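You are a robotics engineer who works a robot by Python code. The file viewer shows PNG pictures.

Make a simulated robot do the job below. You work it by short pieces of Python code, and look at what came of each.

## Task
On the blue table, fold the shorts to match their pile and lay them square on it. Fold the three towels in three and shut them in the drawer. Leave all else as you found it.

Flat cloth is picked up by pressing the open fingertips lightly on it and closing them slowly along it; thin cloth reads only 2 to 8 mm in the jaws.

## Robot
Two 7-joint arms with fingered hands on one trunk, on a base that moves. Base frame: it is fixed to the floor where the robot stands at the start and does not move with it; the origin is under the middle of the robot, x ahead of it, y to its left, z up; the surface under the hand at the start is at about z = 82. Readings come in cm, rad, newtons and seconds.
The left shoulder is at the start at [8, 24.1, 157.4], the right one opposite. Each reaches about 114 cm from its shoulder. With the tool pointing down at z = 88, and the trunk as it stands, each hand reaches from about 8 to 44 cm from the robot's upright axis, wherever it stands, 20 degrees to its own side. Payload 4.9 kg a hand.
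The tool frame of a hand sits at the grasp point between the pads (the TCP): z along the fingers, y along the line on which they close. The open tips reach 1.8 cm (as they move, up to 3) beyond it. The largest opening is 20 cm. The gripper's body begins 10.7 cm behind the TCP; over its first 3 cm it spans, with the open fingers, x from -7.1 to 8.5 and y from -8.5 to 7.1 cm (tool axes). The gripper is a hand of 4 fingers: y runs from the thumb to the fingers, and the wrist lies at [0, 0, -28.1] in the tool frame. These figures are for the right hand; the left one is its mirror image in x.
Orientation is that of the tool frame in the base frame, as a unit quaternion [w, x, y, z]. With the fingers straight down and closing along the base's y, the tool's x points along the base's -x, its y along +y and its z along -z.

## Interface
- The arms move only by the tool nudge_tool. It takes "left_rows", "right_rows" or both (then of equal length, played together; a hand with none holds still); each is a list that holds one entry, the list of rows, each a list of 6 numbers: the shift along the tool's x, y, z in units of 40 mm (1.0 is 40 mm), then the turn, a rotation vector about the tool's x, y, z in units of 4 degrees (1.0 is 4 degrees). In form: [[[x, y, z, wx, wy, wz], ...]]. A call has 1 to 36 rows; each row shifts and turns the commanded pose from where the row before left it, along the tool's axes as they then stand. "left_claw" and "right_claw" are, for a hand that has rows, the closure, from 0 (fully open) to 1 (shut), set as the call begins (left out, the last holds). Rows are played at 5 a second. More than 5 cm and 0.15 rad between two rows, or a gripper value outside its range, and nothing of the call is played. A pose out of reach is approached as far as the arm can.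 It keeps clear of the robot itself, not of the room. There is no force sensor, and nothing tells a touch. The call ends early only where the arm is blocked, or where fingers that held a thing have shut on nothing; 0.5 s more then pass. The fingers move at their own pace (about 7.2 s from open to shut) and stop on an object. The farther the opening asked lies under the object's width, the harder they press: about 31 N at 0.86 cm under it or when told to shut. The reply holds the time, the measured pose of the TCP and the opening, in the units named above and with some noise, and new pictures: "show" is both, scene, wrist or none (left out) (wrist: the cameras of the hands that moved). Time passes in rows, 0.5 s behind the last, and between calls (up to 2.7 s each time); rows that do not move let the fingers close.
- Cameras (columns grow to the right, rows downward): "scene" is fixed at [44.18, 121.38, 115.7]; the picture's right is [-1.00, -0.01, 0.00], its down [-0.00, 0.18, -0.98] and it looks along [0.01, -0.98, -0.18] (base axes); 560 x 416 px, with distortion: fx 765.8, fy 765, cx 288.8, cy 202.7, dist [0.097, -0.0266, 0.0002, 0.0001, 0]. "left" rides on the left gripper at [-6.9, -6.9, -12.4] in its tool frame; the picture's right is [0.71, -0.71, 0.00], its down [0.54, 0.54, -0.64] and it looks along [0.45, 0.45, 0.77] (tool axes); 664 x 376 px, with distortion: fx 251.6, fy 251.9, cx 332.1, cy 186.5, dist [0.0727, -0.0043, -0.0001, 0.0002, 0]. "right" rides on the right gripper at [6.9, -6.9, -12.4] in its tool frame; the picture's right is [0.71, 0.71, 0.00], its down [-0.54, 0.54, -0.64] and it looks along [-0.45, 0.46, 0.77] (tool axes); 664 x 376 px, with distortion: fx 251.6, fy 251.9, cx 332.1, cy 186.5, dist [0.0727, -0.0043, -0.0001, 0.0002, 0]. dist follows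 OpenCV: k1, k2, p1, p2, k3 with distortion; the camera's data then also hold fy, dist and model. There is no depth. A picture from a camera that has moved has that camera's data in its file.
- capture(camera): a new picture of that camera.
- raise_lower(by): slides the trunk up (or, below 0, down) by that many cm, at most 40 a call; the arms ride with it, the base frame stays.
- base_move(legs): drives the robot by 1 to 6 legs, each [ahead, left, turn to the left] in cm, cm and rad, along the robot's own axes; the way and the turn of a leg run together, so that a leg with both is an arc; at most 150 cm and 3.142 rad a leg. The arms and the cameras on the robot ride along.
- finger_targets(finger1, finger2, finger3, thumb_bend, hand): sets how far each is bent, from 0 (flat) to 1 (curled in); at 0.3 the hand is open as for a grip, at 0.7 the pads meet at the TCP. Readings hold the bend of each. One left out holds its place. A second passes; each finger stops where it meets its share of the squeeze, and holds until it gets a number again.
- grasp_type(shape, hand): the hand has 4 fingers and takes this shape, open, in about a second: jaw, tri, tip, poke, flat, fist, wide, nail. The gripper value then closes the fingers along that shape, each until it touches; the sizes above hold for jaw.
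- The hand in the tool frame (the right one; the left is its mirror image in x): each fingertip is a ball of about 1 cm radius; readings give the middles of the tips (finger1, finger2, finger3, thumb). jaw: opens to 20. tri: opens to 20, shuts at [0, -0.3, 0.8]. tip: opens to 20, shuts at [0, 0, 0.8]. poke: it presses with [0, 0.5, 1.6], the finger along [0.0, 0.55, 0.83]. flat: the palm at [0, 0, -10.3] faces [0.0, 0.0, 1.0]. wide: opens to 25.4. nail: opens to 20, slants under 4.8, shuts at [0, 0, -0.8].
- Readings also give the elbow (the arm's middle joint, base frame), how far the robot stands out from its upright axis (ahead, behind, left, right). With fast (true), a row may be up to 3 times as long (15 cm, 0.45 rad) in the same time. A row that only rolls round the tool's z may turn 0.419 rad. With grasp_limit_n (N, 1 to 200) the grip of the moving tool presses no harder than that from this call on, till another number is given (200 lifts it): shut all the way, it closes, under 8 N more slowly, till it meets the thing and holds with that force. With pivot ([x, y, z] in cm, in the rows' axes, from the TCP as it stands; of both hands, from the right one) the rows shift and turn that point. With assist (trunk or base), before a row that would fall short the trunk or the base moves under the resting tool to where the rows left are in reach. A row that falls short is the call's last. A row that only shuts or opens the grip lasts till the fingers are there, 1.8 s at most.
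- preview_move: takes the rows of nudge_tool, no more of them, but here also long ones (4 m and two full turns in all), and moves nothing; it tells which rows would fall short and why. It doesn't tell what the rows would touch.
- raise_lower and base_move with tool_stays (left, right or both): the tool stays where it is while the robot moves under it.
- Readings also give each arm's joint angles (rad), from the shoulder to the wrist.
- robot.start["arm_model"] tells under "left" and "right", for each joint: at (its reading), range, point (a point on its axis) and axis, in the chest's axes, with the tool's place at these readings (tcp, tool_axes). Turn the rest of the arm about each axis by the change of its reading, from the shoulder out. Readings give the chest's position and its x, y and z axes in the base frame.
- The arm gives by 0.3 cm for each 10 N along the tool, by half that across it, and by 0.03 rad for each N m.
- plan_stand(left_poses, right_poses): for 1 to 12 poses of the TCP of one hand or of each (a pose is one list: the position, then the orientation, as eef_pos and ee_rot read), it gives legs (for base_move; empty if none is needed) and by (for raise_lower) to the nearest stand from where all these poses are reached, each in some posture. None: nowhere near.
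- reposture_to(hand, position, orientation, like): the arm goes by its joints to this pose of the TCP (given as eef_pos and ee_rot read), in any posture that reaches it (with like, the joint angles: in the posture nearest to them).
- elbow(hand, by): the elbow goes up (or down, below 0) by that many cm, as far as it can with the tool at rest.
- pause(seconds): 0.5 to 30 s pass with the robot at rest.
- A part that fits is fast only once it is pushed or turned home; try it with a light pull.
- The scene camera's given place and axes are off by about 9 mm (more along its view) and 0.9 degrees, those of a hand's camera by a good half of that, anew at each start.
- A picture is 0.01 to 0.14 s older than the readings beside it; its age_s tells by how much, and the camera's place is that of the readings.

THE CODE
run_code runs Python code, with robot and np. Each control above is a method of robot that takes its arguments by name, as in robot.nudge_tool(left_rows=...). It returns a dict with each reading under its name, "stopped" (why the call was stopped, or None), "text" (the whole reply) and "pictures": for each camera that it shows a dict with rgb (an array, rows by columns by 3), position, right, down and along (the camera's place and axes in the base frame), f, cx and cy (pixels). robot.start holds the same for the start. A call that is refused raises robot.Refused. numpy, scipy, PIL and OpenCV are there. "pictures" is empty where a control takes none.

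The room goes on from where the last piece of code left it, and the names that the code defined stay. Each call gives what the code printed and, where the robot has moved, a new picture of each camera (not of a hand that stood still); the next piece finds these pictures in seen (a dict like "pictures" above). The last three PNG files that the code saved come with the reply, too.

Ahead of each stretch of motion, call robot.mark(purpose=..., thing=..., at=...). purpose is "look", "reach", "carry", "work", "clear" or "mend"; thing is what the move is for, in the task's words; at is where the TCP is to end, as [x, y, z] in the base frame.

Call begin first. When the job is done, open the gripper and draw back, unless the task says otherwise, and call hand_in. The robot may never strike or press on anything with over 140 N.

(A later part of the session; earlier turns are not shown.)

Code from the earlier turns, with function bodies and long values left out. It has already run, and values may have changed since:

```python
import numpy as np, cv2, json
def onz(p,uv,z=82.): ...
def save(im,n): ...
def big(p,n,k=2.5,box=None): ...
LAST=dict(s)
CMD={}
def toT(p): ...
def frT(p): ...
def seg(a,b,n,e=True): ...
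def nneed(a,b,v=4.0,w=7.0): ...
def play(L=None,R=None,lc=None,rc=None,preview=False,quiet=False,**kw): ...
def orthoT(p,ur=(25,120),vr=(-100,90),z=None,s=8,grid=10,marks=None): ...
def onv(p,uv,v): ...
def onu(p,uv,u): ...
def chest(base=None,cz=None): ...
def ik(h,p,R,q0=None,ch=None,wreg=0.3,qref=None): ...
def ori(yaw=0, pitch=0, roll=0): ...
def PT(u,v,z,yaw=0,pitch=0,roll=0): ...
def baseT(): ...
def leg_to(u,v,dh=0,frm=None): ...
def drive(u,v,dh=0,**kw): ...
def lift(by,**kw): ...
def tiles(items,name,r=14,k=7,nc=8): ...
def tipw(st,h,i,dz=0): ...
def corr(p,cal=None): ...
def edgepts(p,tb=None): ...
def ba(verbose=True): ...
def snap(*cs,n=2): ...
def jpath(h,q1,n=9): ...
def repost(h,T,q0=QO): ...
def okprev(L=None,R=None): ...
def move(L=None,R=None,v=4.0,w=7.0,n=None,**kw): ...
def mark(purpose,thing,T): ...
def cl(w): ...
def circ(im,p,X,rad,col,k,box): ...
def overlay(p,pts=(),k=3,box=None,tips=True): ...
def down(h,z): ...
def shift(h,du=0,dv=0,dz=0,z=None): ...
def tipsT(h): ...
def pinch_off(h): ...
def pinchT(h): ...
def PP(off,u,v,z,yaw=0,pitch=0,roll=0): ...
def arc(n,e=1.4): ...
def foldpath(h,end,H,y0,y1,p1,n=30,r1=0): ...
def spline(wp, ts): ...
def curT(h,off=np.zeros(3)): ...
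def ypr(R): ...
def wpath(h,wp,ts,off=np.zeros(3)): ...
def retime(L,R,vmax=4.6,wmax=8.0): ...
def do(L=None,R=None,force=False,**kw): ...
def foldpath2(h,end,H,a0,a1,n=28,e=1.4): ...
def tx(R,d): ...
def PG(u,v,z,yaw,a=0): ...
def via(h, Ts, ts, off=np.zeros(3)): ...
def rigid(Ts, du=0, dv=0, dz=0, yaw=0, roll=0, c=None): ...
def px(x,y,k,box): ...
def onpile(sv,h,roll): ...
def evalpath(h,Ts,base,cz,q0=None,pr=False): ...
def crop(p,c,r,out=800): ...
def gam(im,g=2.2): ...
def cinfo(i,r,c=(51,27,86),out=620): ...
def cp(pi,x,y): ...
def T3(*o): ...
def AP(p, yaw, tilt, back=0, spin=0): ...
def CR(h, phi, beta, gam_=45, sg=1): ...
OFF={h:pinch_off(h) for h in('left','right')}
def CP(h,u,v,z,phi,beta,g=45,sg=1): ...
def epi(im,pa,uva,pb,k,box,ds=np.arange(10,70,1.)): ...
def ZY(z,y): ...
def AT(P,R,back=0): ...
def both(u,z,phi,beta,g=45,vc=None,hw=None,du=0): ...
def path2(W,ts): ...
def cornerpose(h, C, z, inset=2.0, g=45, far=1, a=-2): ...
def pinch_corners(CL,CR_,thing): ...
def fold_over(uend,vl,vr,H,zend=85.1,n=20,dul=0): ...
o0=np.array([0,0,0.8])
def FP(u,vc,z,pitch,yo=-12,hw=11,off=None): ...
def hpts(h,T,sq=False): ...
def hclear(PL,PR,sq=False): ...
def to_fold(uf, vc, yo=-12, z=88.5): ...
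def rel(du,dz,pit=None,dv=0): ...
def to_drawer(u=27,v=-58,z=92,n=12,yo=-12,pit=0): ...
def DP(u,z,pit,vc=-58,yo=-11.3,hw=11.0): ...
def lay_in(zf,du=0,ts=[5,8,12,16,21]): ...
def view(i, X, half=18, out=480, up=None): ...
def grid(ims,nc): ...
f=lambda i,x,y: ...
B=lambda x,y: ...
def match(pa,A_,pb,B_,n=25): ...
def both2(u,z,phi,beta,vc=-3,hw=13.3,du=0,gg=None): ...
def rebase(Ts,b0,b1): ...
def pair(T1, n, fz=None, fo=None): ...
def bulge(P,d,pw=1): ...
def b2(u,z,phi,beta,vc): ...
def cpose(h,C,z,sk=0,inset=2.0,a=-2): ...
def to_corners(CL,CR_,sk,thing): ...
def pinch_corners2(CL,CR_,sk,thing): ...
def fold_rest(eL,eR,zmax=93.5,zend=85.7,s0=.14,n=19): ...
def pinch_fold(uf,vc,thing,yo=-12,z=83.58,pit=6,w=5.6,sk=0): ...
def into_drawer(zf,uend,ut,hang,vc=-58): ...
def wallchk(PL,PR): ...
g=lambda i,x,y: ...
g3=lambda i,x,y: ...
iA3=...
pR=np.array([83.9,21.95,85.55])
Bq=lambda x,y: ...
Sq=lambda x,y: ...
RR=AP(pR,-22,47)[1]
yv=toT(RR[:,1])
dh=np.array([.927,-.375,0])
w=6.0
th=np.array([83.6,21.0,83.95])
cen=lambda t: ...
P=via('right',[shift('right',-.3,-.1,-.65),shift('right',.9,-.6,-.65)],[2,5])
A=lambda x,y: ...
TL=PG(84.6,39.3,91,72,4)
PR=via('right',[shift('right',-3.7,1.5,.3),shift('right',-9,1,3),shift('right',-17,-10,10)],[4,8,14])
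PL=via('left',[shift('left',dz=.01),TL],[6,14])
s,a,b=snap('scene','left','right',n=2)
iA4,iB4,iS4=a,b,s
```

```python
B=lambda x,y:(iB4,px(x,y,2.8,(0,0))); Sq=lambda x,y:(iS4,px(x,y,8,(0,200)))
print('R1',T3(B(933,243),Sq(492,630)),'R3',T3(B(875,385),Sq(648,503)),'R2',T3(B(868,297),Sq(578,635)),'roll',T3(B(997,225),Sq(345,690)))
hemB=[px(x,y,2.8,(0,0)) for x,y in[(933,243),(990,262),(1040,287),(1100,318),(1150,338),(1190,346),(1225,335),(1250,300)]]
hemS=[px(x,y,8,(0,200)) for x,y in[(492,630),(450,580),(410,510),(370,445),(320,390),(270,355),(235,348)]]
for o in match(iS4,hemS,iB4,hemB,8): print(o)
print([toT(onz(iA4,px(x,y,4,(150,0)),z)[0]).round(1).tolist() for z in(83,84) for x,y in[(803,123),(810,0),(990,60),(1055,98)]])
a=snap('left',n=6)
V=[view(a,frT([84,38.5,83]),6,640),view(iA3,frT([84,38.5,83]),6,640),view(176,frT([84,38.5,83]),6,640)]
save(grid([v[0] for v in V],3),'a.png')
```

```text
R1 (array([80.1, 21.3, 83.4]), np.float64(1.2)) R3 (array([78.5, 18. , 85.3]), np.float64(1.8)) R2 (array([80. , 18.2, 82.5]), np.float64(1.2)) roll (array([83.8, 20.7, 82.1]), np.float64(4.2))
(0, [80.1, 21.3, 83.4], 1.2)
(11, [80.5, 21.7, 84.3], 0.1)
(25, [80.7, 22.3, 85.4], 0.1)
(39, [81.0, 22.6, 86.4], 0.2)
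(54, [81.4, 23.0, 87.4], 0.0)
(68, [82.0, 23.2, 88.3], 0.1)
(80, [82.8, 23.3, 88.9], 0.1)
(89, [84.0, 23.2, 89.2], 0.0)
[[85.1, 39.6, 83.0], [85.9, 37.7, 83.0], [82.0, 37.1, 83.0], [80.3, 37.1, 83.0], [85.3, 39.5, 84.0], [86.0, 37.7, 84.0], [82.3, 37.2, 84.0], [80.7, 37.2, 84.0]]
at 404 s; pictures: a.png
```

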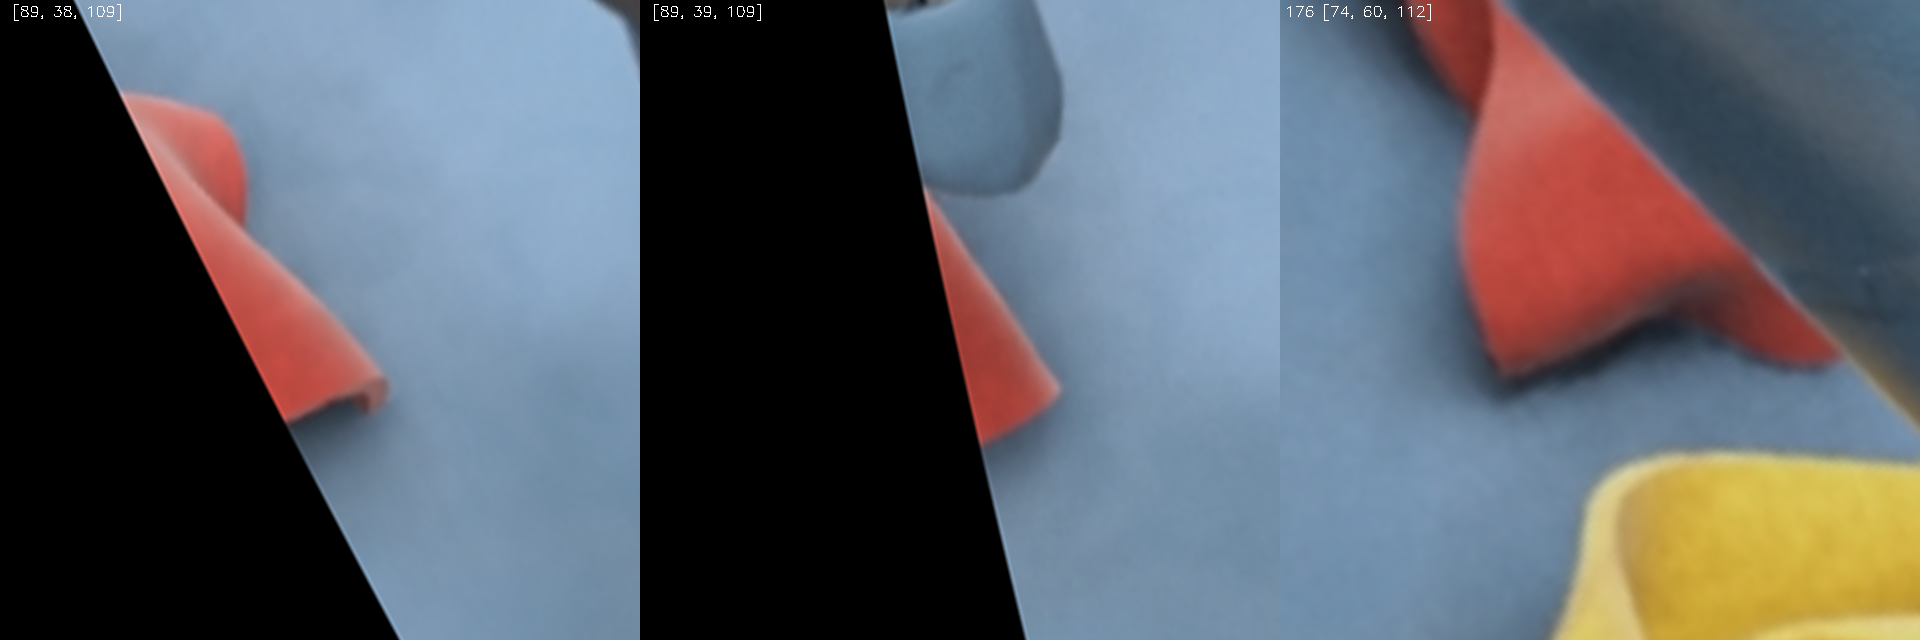

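```python
TL=PG(84.7,38.3,90.5,76,15)
PL=via('left',[TL],[10])
PR=via('right',[shift('right',-13,-14,8)],[10])
print(hclear(PL,PR))
mark('reach','red towel',TL)
r=do(PL,PR)
s,a,b=snap('scene','left','right',n=3); iA5,iB5,iS5=a,b,s
save(overlay(a,[frT([85.2,39.6,83])],4,(150,0,500,250),False),'a.png');save(overlay(b,[frT([85.2,39.6,83])],2.8,None,False),'b.png')
```

```text
[ 8.1  8.6  9.5 10.5 11.7 12.9 14.2 15.7 17.2 18.8]
left pos [90.66 19.53 90.5 ] T [84.55 38.1  90.5 ] err [-0.19 -0.16  0.  ] rot err deg 0.3 w 4.03 q [0.552, 1.136, -1.74, 1.084, 1.504, -1.143, 1.848] elbow [64.3, 51.8, 133.0]
right pos [63.14 -7.41 98.53] T [63.29  5.99 98.53] err [-0.03 -0.03  0.07] rot err deg 0.3 w 4.88 q [0.848, 1.005, -2.26, 2.185, -0.038, -1.785, 1.965] elbow [36.1, -35.2, 126.3]
t 407.4 stopped None base [12.15, 20.15, -0.201] chest [13.04, 19.85, 152.45]
at 407 s; pictures: scene, right, left, a.png, b.png
```

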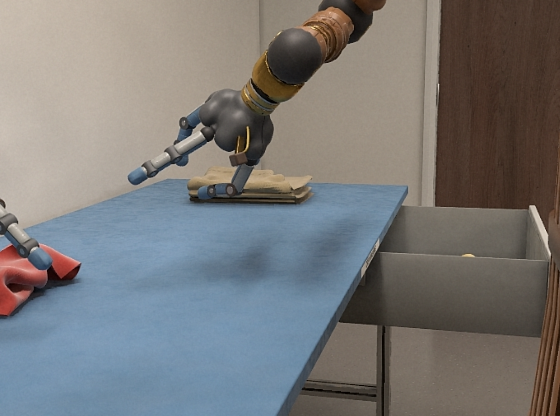

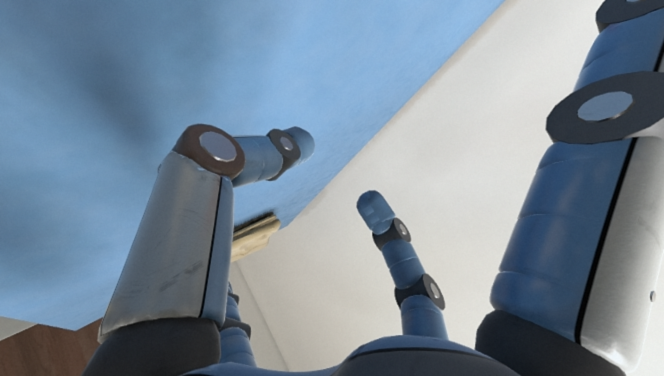

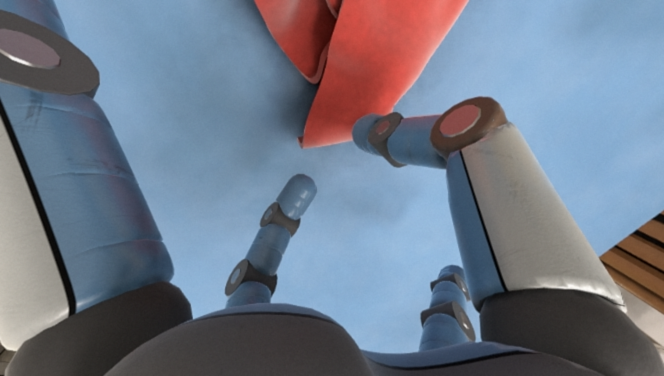

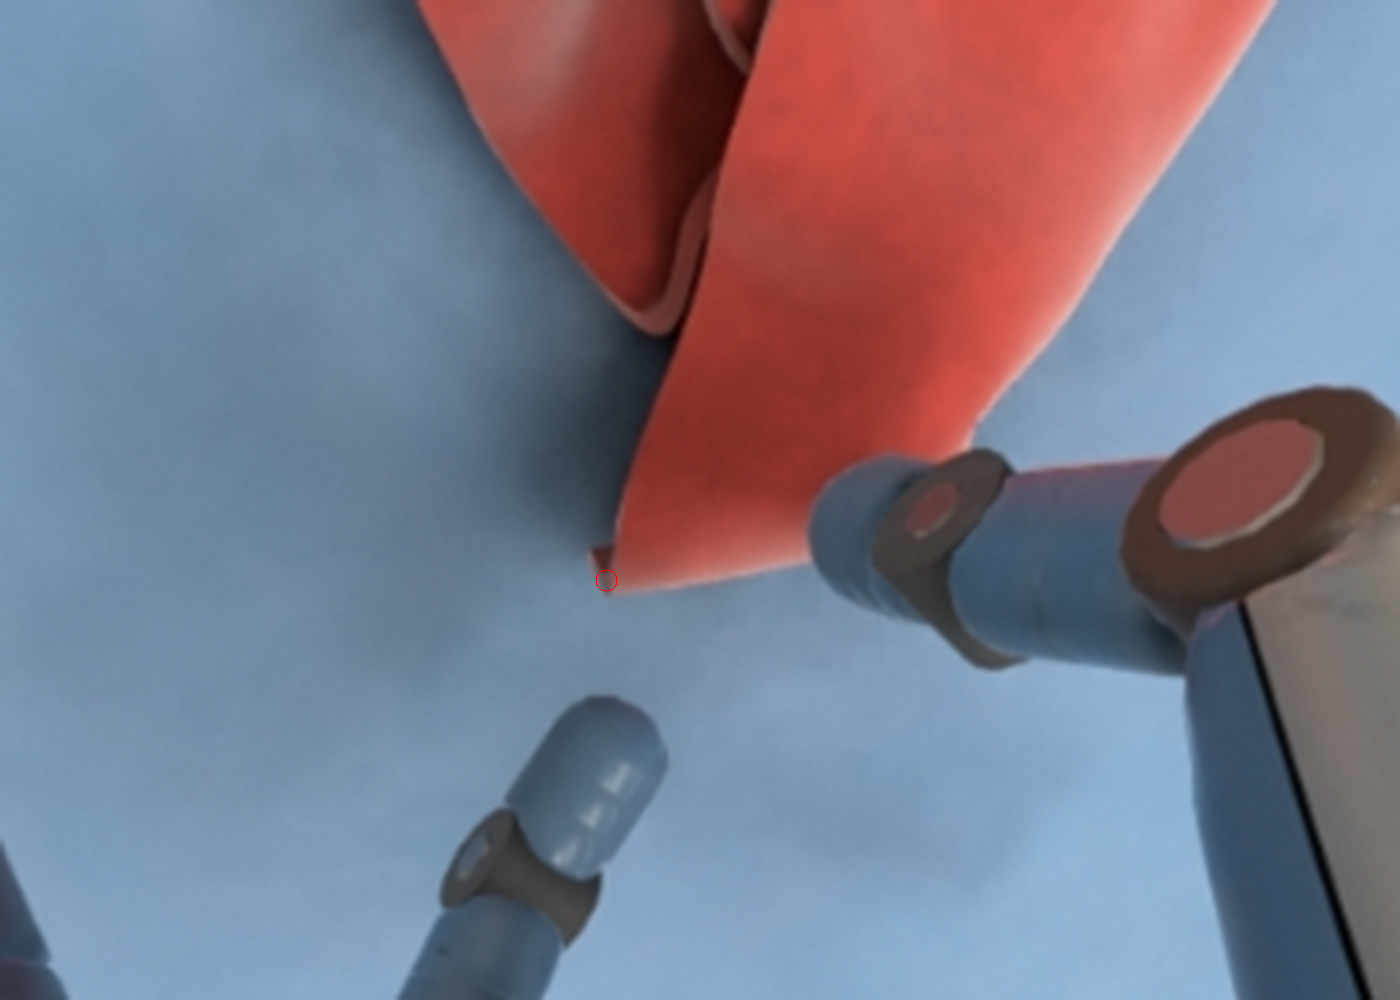

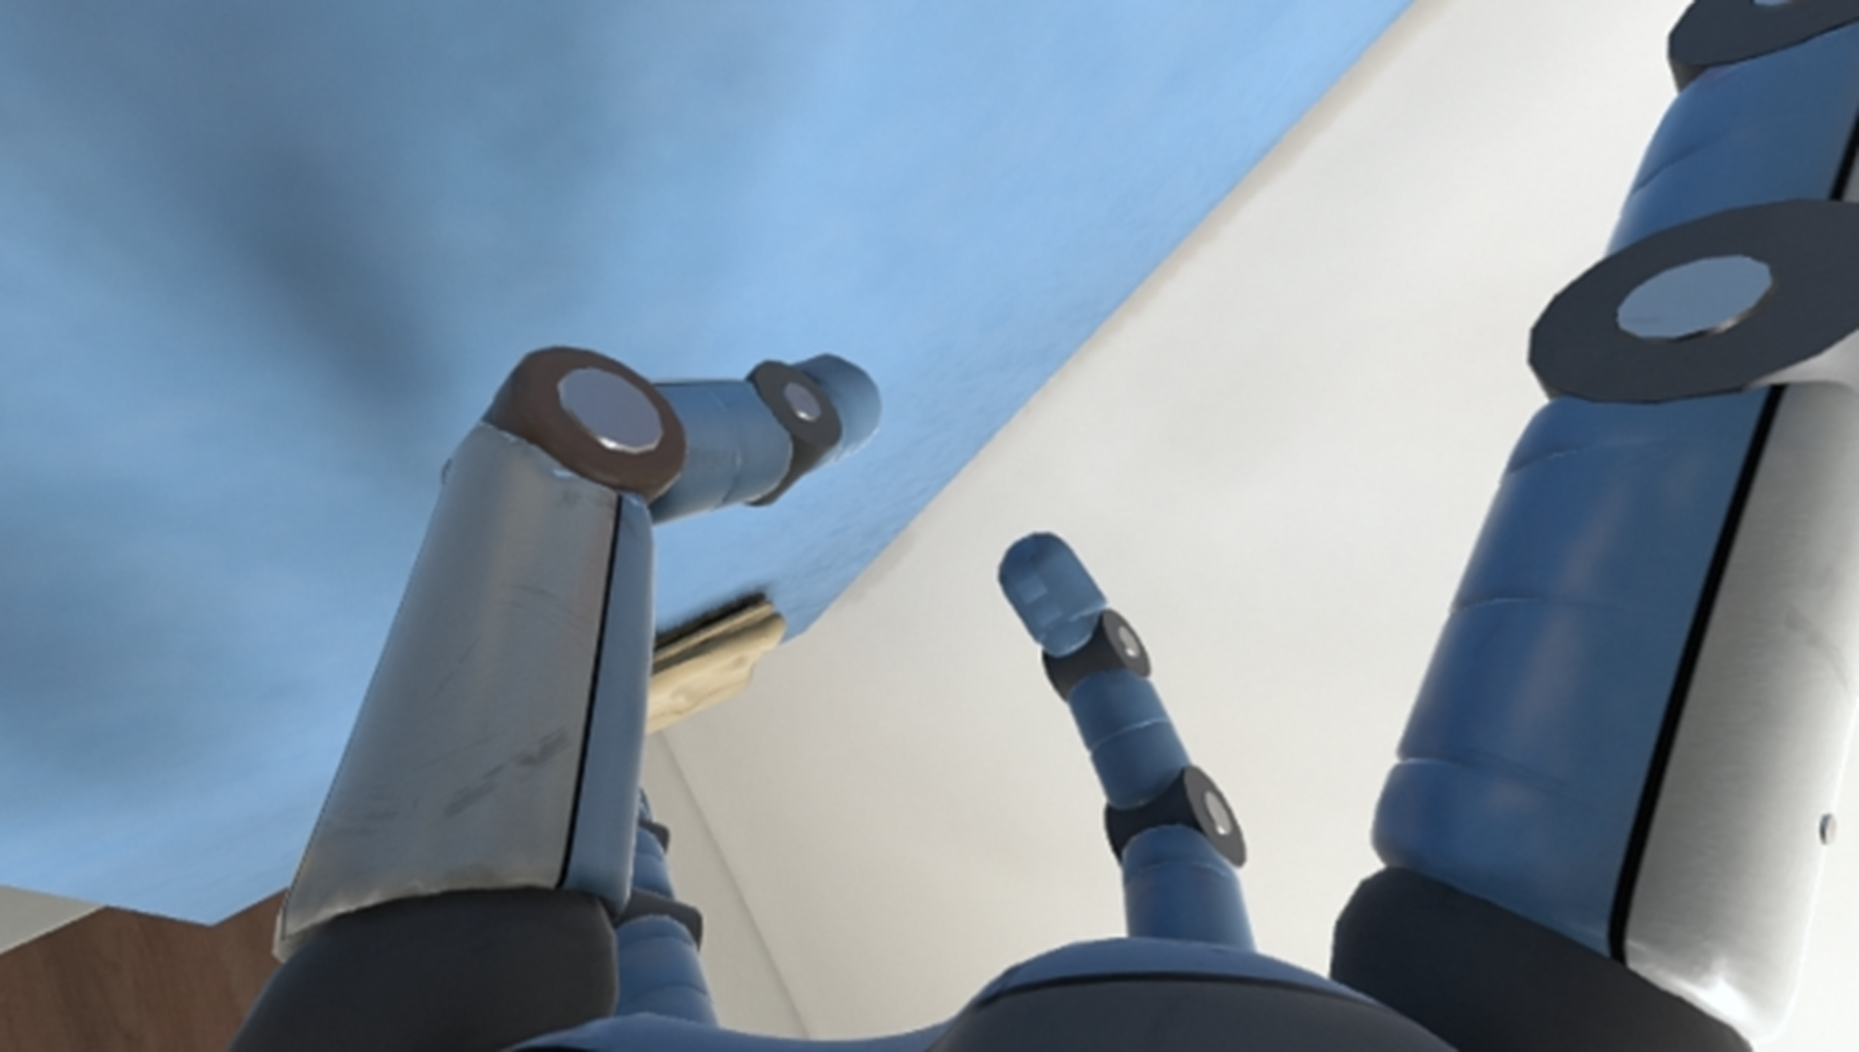

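```python
print(T3((iA4,px(803,123,4,(150,0))),(iA5,px(610,593,4,(150,0)))),T3((iA4,px(783,95,4,(150,0))),(iA5,px(590,550,4,(150,0)))))
print([toT(onz(iA5,px(x,y,4,(150,0)),z)[0]).round(1).tolist() for z in(83,84.5) for x,y in[(610,593),(640,440),(700,260),(800,560),(655,335)]])
w=3.6; yaw=75; d=np.array([np.cos(np.radians(yaw)),np.sin(np.radians(yaw))]); tip=np.array([85.15,39.75])
c=tip+d*(1.35-(w/2+1))
T=PG(c[0],c[1],84.22,yaw,6)
r=move(T,None,n=8,lc=cl(w),quiet=True); print(tipsT('left'))
a=snap('left',n=2); save(overlay(a,[],5,(220,70,450,240),False),'a.png')
```

```text
(array([85.3, 39.5, 84.1]), np.float64(0.2)) (array([85.7, 39.3, 82.3]), np.float64(0.2))
[[85.0, 39.8, 83.0], [86.0, 36.6, 83.0], [86.5, 33.1, 83.0], [81.5, 37.2, 83.0], [86.6, 34.7, 83.0], [85.4, 39.4, 84.5], [86.2, 36.4, 84.5], [86.7, 33.1, 84.5], [82.1, 36.9, 84.5], [86.9, 34.6, 84.5]]
[[85.34, 40.74, 83.14], [84.03, 35.55, 83.81]]
at 410 s; pictures: scene, left, a.png
```

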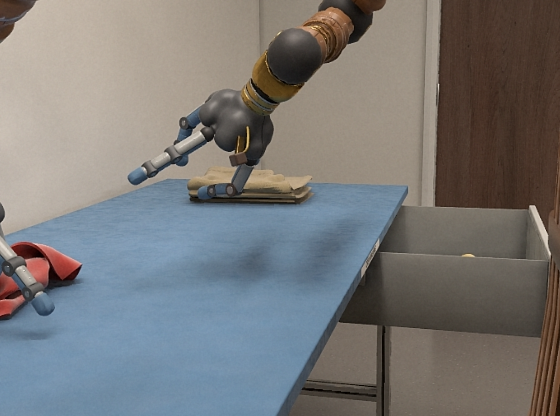

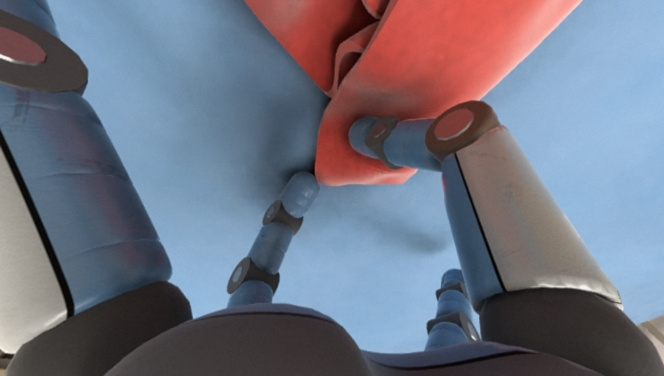

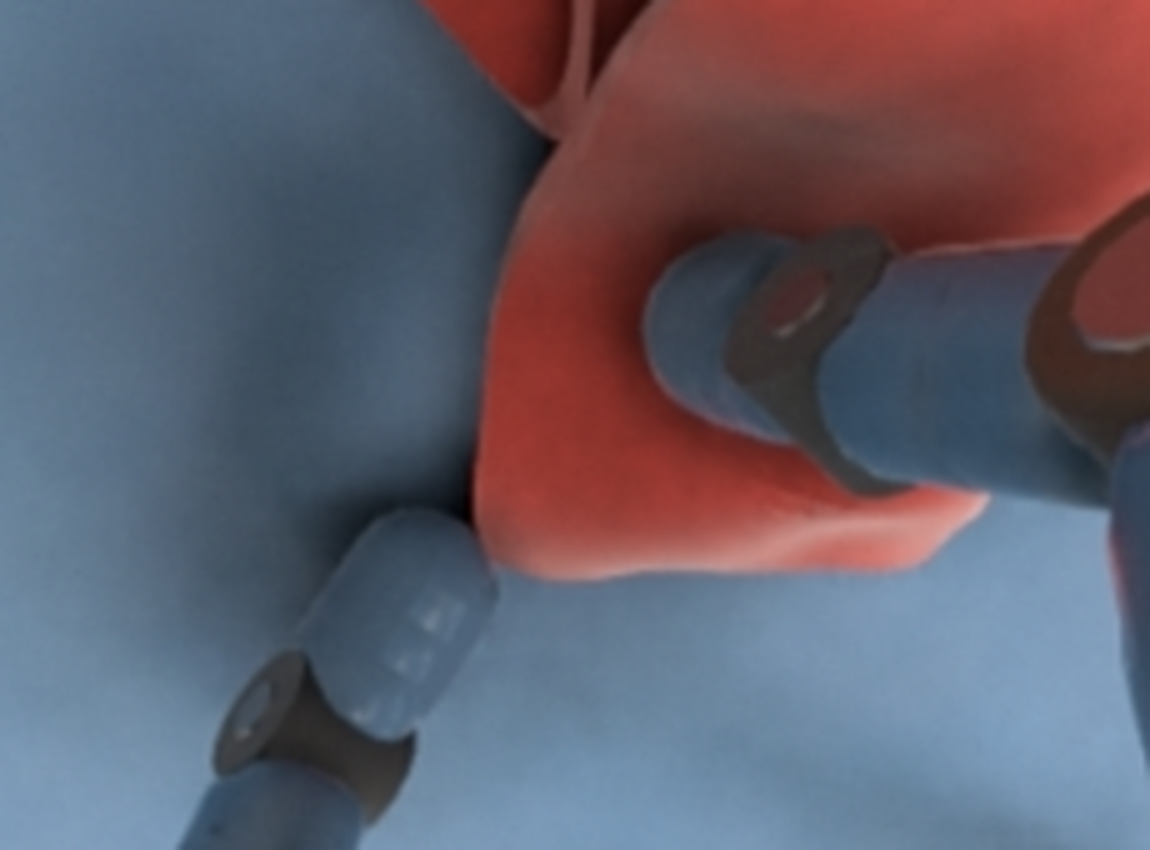

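```python
T=CMD['left']; dd=T[1][:,1].copy(); dd[2]=0
P=seg(T,(T[0]-dd*1.3+[0,0,-.1],T[1]),5,False)
r=play(P+[P[-1]]*4,None,lc=1); print(tipsT('left'))
OFF['left']=pinch_off('left')
a=snap('left',n=2); i1=overlay(a,[],4,(220,70,450,240),False)
mark('work','red towel',frT([63,26,136]))
r=move(shift('left',-1.5,0,9),None,n=8)
s,a=snap('scene','left',n=2); save(np.hstack([i1,overlay(a,[],4,(220,70,450,240),False)]),'a.png'); save(overlay(s,[],6,(0,150,160,330),False),'b.png')
```

```text
left pos [90.26 18.43 84.3 ] T [84.39 36.94 84.3 ] err [-0.08 -0.15  0.18] rot err deg 0.3 w 0.0 q [0.429, 1.1, -1.808, 0.979, 1.379, -1.087, 1.934] elbow [64.4, 46.8, 131.3]
t 411.9 stopped None base [12.15, 20.15, -0.201] chest [13.0, 19.84, 152.4]
[[84.67, 37.87, 83.16], [84.1, 35.97, 83.42]]
left pos [88.79 18.71 93.18] T [82.9  36.91 93.18] err [-0.08 -0.18  0.06] rot err deg 0.3 w 0.0 q [0.545, 1.222, -1.826, 1.264, 1.388, -1.178, 2.084] elbow [65.7, 52.1, 136.1]
t 414.0 stopped None base [12.14, 20.15, -0.201] chest [13.04, 19.85, 152.39]
at 414 s; pictures: scene, left, a.png, b.png
```

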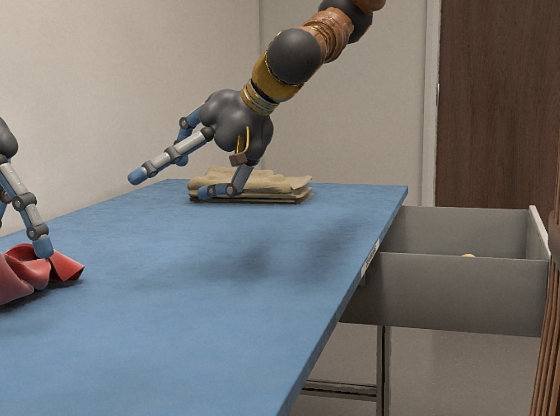

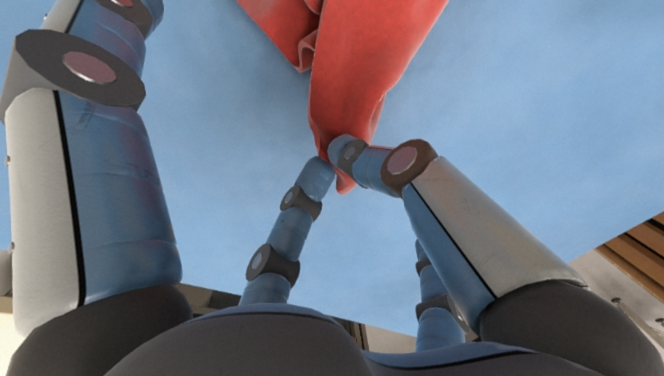

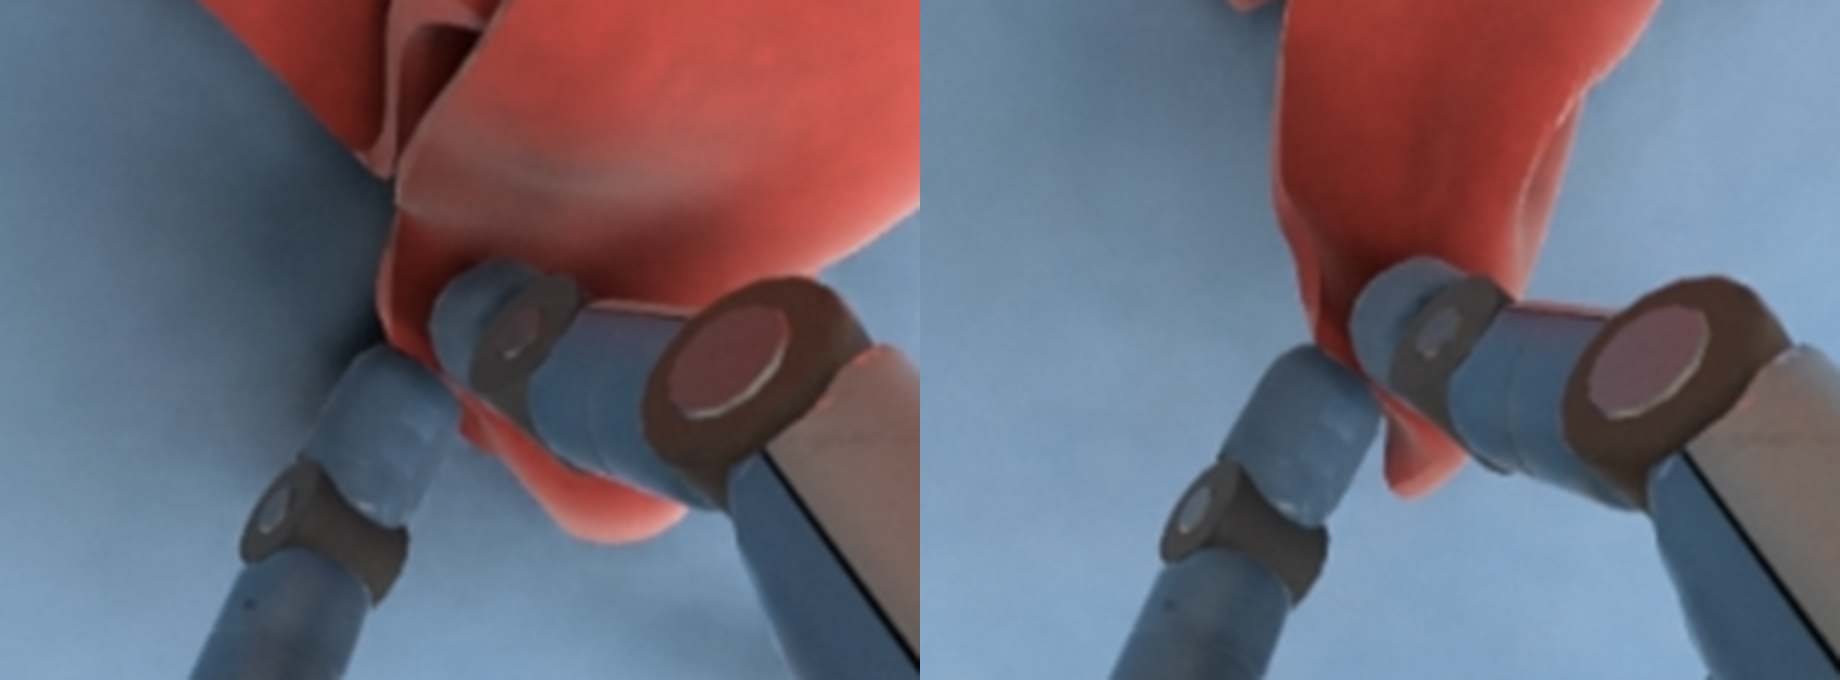

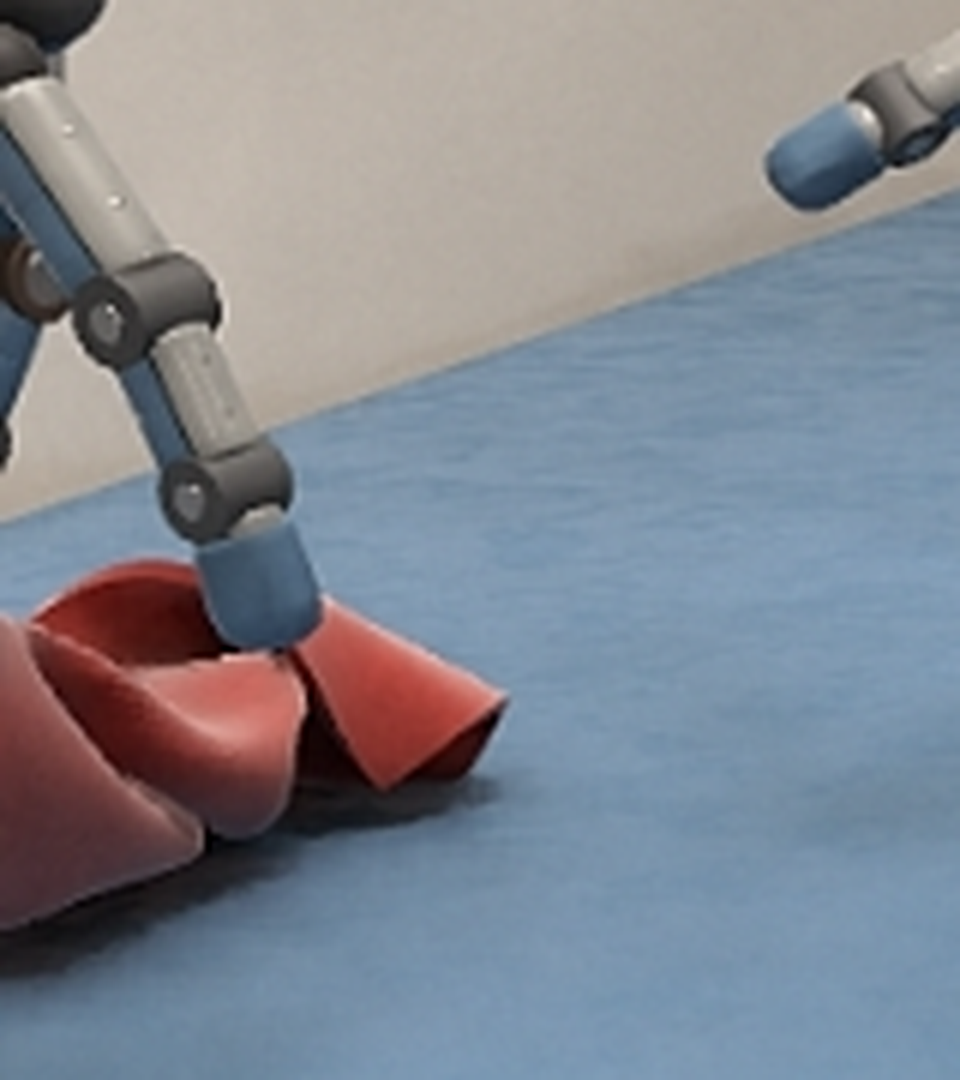

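```python
TL=PP(OFF['left'],60,27,136,0,0)
RRh=ZY([.45,.89,-.05],[.89,-.45,0]); TR=AT([60,18,108],RRh,15)
PL=via('left',[PP(OFF['left'],78,34,110,55,0),PP(OFF['left'],68,30,127,22,0),TL],[7,15,23],OFF['left'])
PR=via('right',[TR],[16]); PR=PR+[PR[-1]]*7
print(hclear(PL,PR,True).min(),evalpath('left',PL[::2],None,None),evalpath('right',PR[::2],None,None,pr=True))
print(okprev(*retime(PL,PR)))
```

```text
([1.1, 0.89, -2.27, 2.25, -0.16, -1.64, 1.77], [34.0, -29.0, 122.0])
    ([1.28, 0.96, -2.34, 2.34, -0.12, -1.39, 1.8], [30.0, -34.0, 124.0])
    ([1.42, 1.05, -2.38, 2.39, -0.08, -1.09, 1.86], [25.0, -38.0, 128.0])
    ([1.52, 1.15, -2.42, 2.39, -0.05, -0.77, 1.92], [21.0, -41.0, 131.0])
    ([1.6, 1.23, -2.44, 2.35, -0.05, -0.44, 2.01], [18.0, -43.0, 135.0])
    ([1.66, 1.26, -2.45, 2.28, -0.04, -0.12, 2.07], [16.0, -43.0, 136.0])
    ([1.68, 1.27, -2.47, 2.19, 0.16, 0.18, 1.94], [15.0, -43.0, 136.0])
    ([1.67, 1.26, -2.5, 2.09, 0.17, 0.46, 2.0], [15.0, -43.0, 136.0])
    ([1.67, 1.24, -2.5, 2.04, 0.15, 0.59, 2.06], [15.0, -43.0, 135.0])
    ([1.68, 1.24, -2.5, 2.04, 0.14, 0.59, 2.06], [15.0, -43.0, 135.0])
    ([1.68, 1.24, -2.5, 2.04, 0.14, 0.59, 2.06], [15.0, -43.0, 135.0])
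    ([1.68, 1.24, -2.5, 2.04, 0.14, 0.59, 2.06], [15.0, -43.0, 135.0])
17.9 (np.float64(0.36), np.float64(0.0)) (np.float64(0.07), np.float64(0.0))
True
at 414 s; pictures: scene
```

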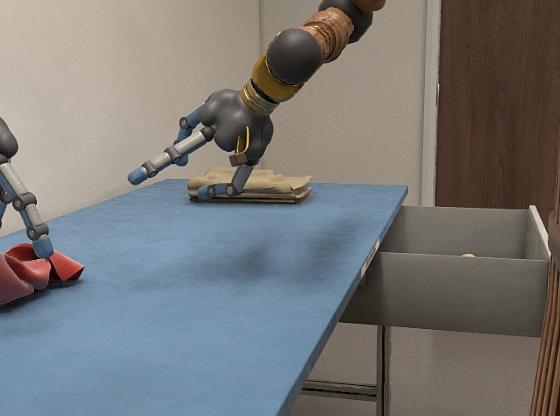

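```python
RRh=ZY([.5,.76,-.42],[.83,-.55,0]); TR=AT([61,18,108],RRh,14)
PR=via('right',[TR],[16]); PR=PR+[PR[-1]]*7
print(hclear(PL,PR,True).min(),evalpath('right',PR[::4],None,None,pr=True))
r=do(PL,PR,rc=cl(4.5))
if r:
    s,a,b=snap('scene','left','right',n=1)
    big(s,'a.png',2.5);big(b,'b.png',2.5);big(a,'c.png',2.5)
```

```text
([1.09, 0.86, -2.25, 2.24, -0.16, -1.68, 1.74], [34.0, -29.0, 121.0])
    ([1.32, 0.99, -2.28, 2.42, 0.0, -1.36, 1.81], [29.0, -35.0, 126.0])
    ([1.48, 1.17, -2.3, 2.5, 0.17, -0.93, 1.91], [23.0, -41.0, 132.0])
    ([1.57, 1.34, -2.33, 2.49, 0.27, -0.44, 2.02], [20.0, -44.0, 140.0])
    ([1.62, 1.42, -2.37, 2.44, 0.38, -0.09, 2.03], [18.0, -45.0, 143.0])
    ([1.62, 1.42, -2.37, 2.44, 0.41, -0.09, 2.01], [18.0, -45.0, 143.0])
10.6 (np.float64(0.07), np.float64(0.0))
left pos [ 64.04  13.54 136.99] T [ 59.78  26.66 136.99] err [-0.21 -0.29 -0.02] rot err deg 0.2 w 0.0 q [0.597, 1.758, -1.377, 2.121, 1.829, -1.635, 1.541] elbow [67.11, 55.0, 161.5]
right pos [ 53.82  -4.57 114.22] T [ 53.58   6.81 114.22] err [-0.02  0.04  0.02] rot err deg 0.3 w 4.49 q [1.614, 1.41, -2.372, 2.45, 0.276, -0.108, 2.129] elbow [7.3, -48.3, 142.3]
t 419.8 stopped None base [12.15, 20.15, -0.201] chest [12.81, 19.72, 152.38]
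at 420 s; pictures: scene, right, left, a.png, b.png, c.png
```

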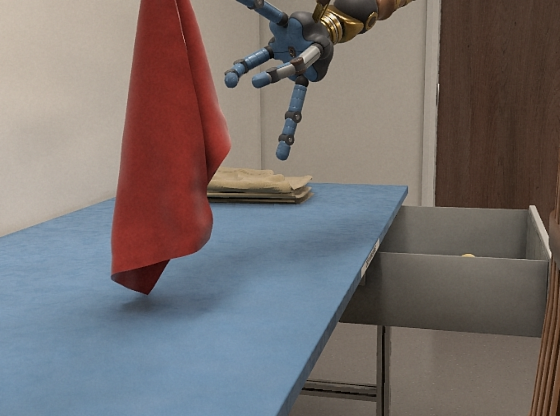

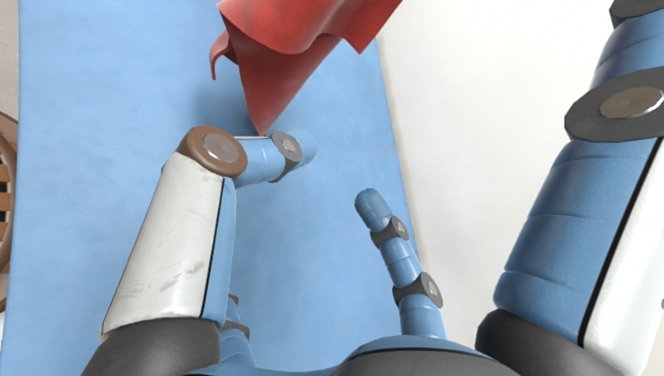

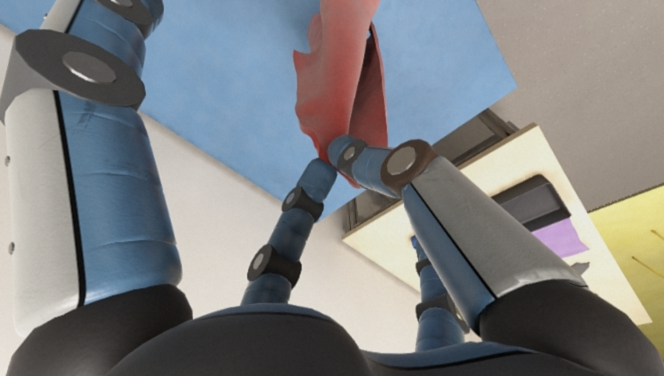

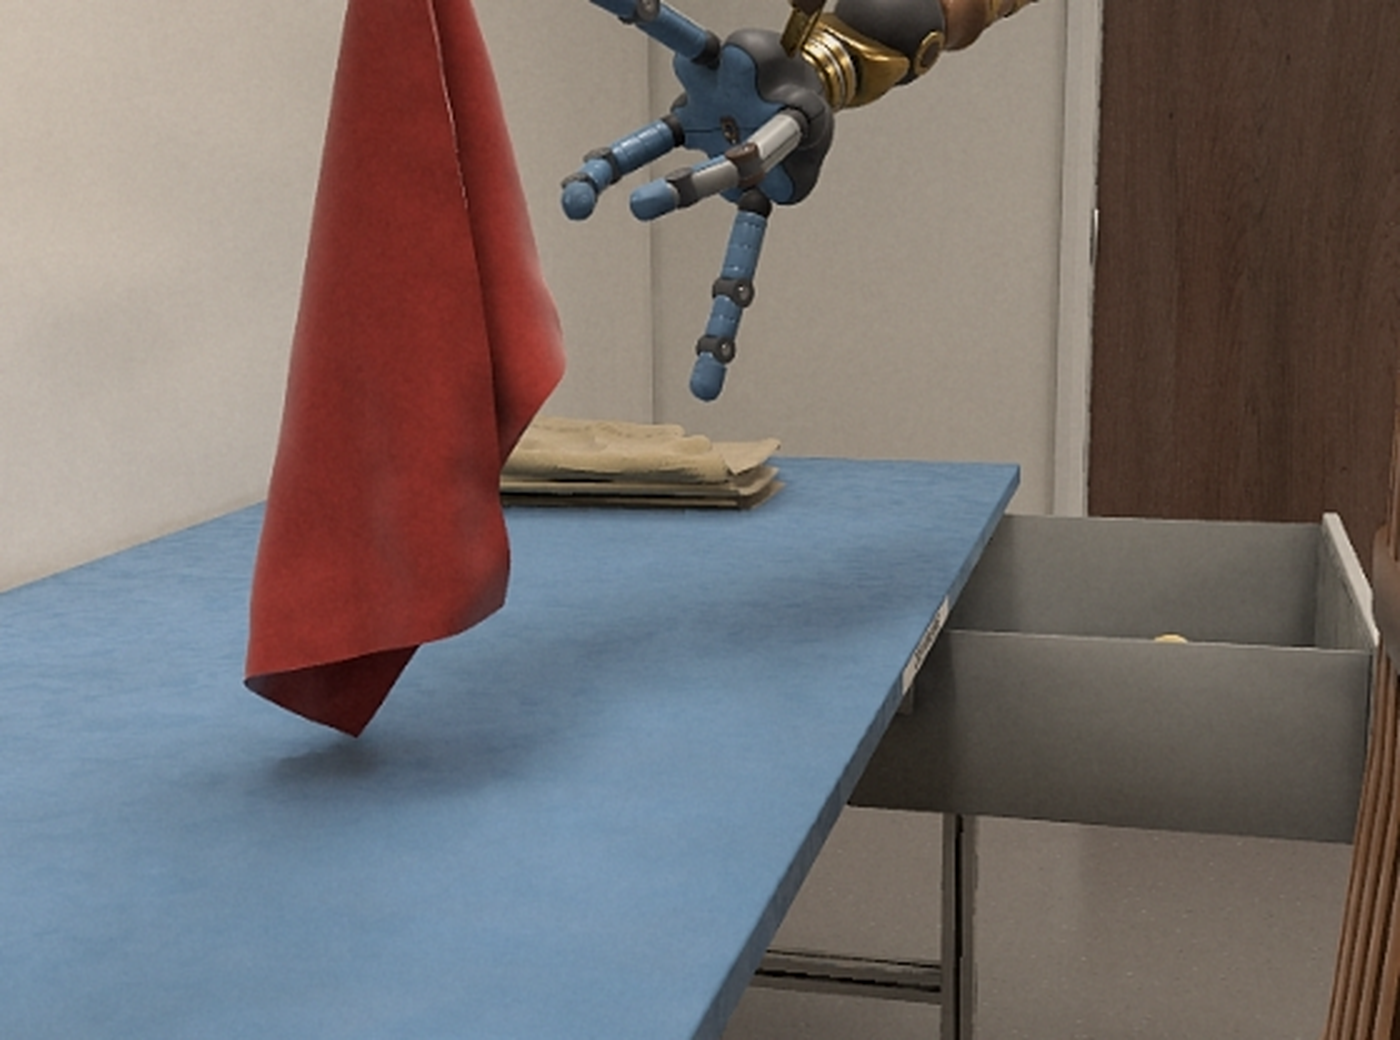

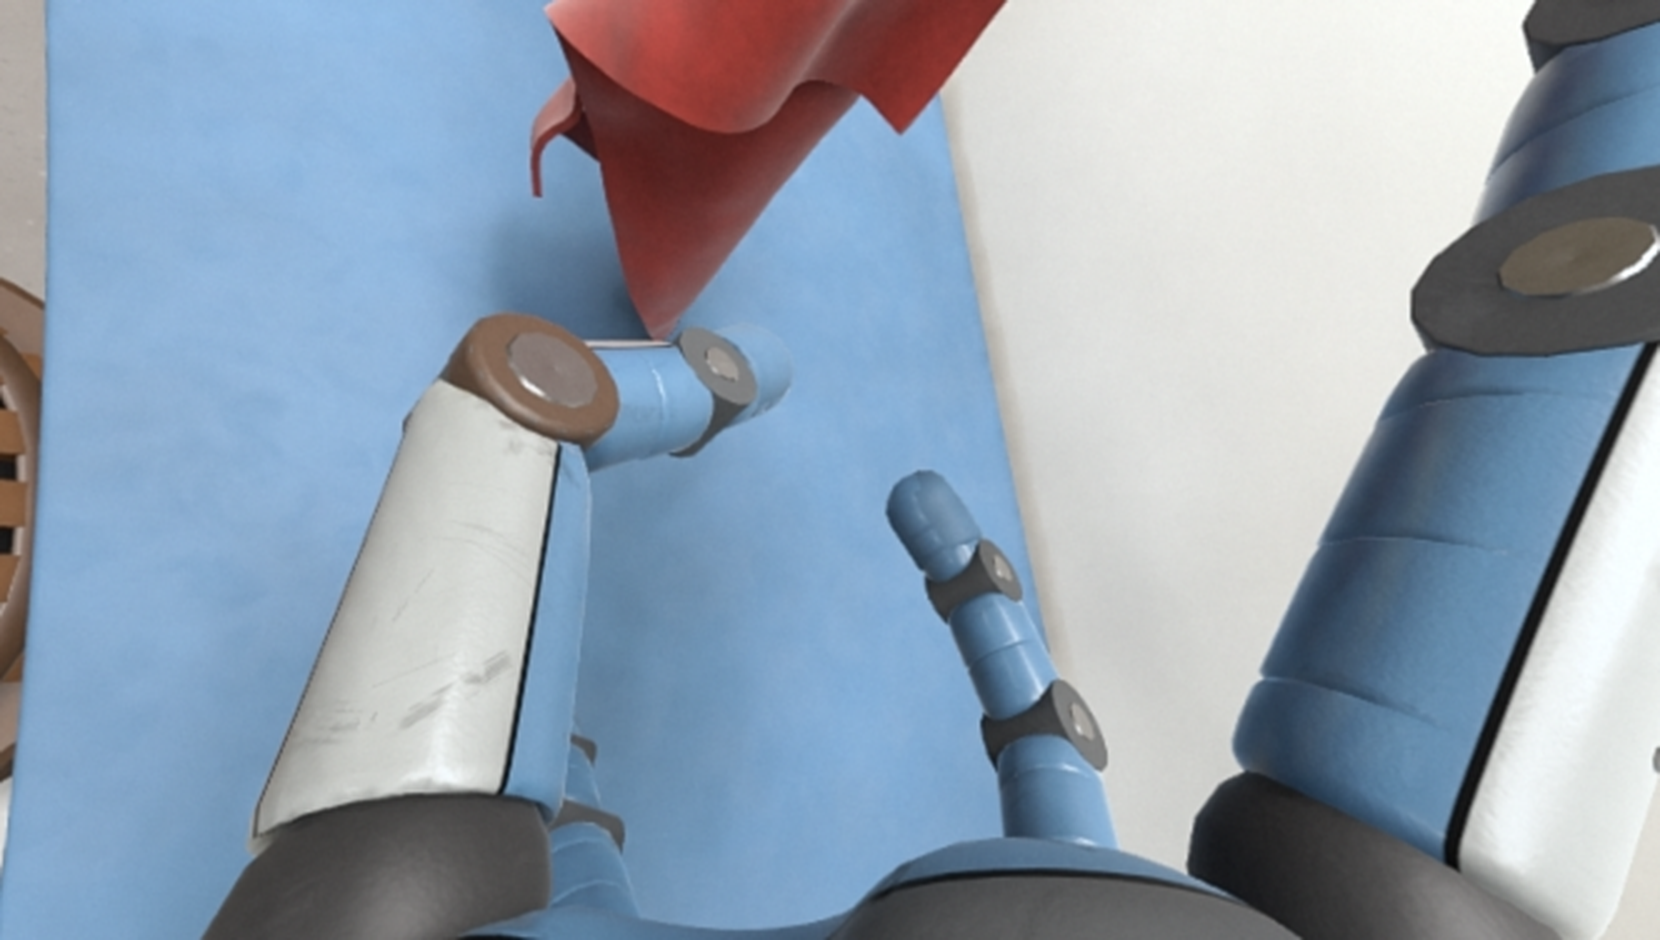

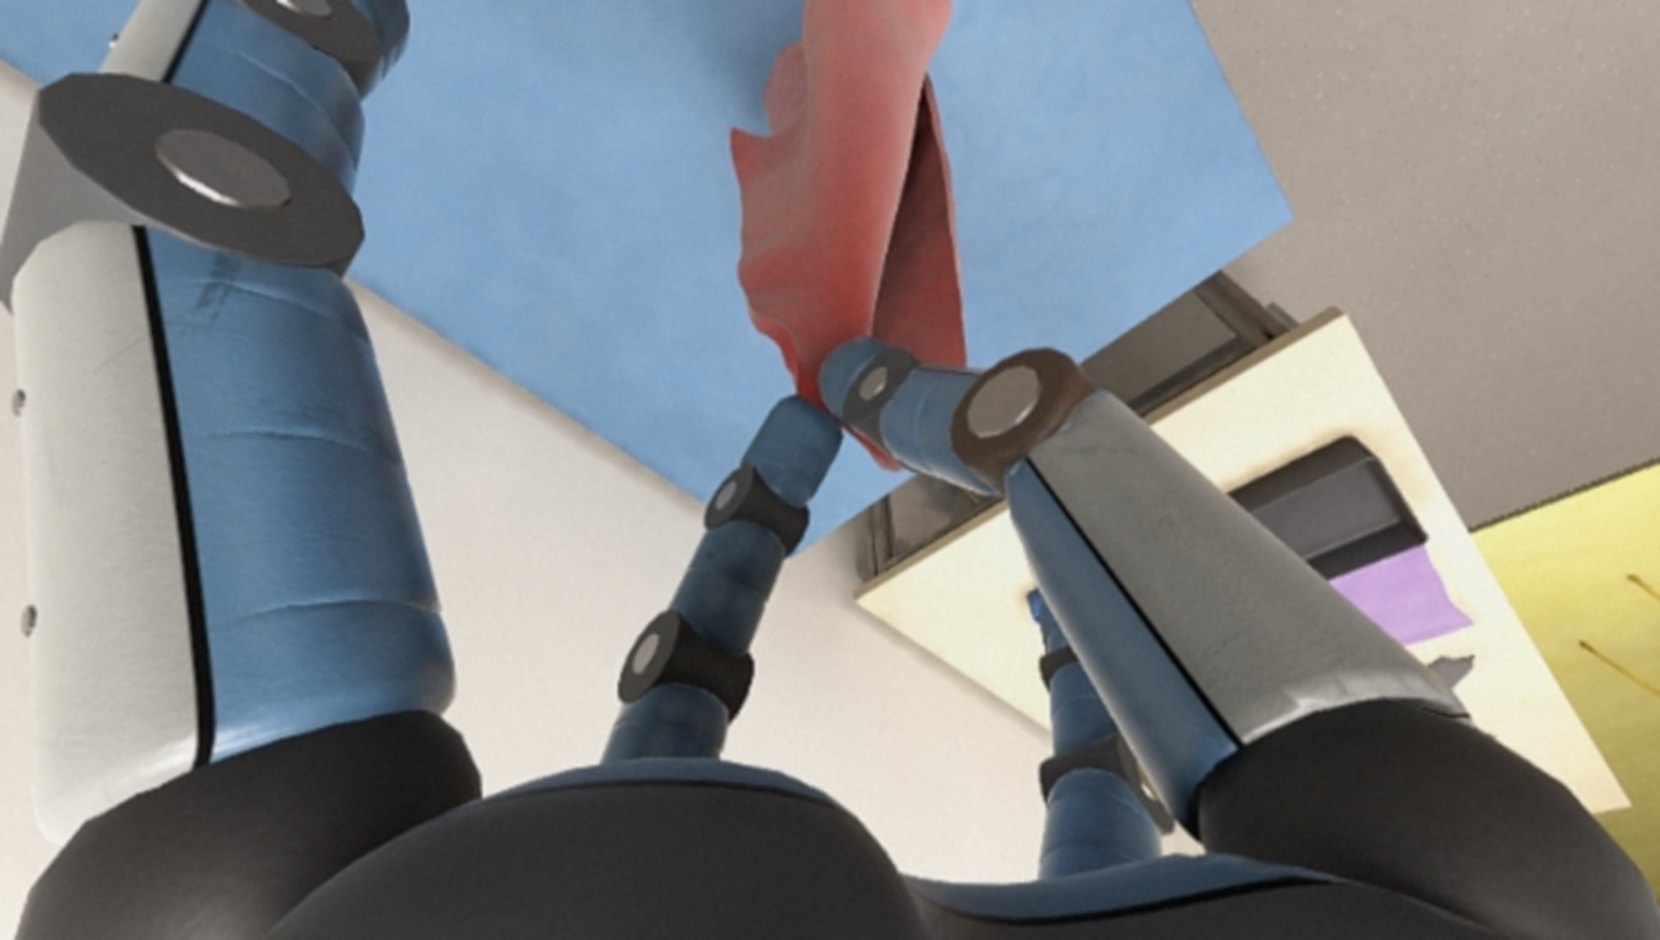

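```python
P_=lambda p,x,y:(p,px(x,y,2.5,(0,0)))
print('R1',T3(P_(a,733,128),P_(b,901,133)))
print('bottom',T3(P_(s,357,737),P_(b,657,340)),'C3',T3(P_(s,503,606),P_(b,538,196)),'fold',T3(P_(s,565,362),P_(b,546,10)))
s2,a2,b2_=snap('scene','left','right',n=1)
X=frT(T3(P_(a,733,128),P_(b,901,133))[0])
save(np.vstack([np.hstack([overlay(a,[X],4,(230,0,430,150),False),overlay(b,[X],4,(210,0,410,150),False)]),np.hstack([overlay(a2,[X],4,(230,0,430,150),False),overlay(b2_,[X],4,(210,0,410,150),False)])]),'a.png')
print(LAST['time'] if 'time' in LAST else '', [k for k in a2 if k not in('rgb','state')])
```

```text
R1 (array([ 62.9,  22.3, 111. ]), np.float64(0.5))
bottom (array([65.2, 24.4, 82.6]), np.float64(0.5)) C3 (array([54.4, 28. , 91.8]), np.float64(0.8)) fold (array([ 50.9,  26.4, 105.3]), np.float64(2.4))
 ['position', 'right', 'down', 'along', 'f', 'cx', 'cy', 'fy', 'dist', 'model', 'age_s', 'cam', 'tool', 'tips', 'id', 'raw']
at 423 s; pictures: a.png
```

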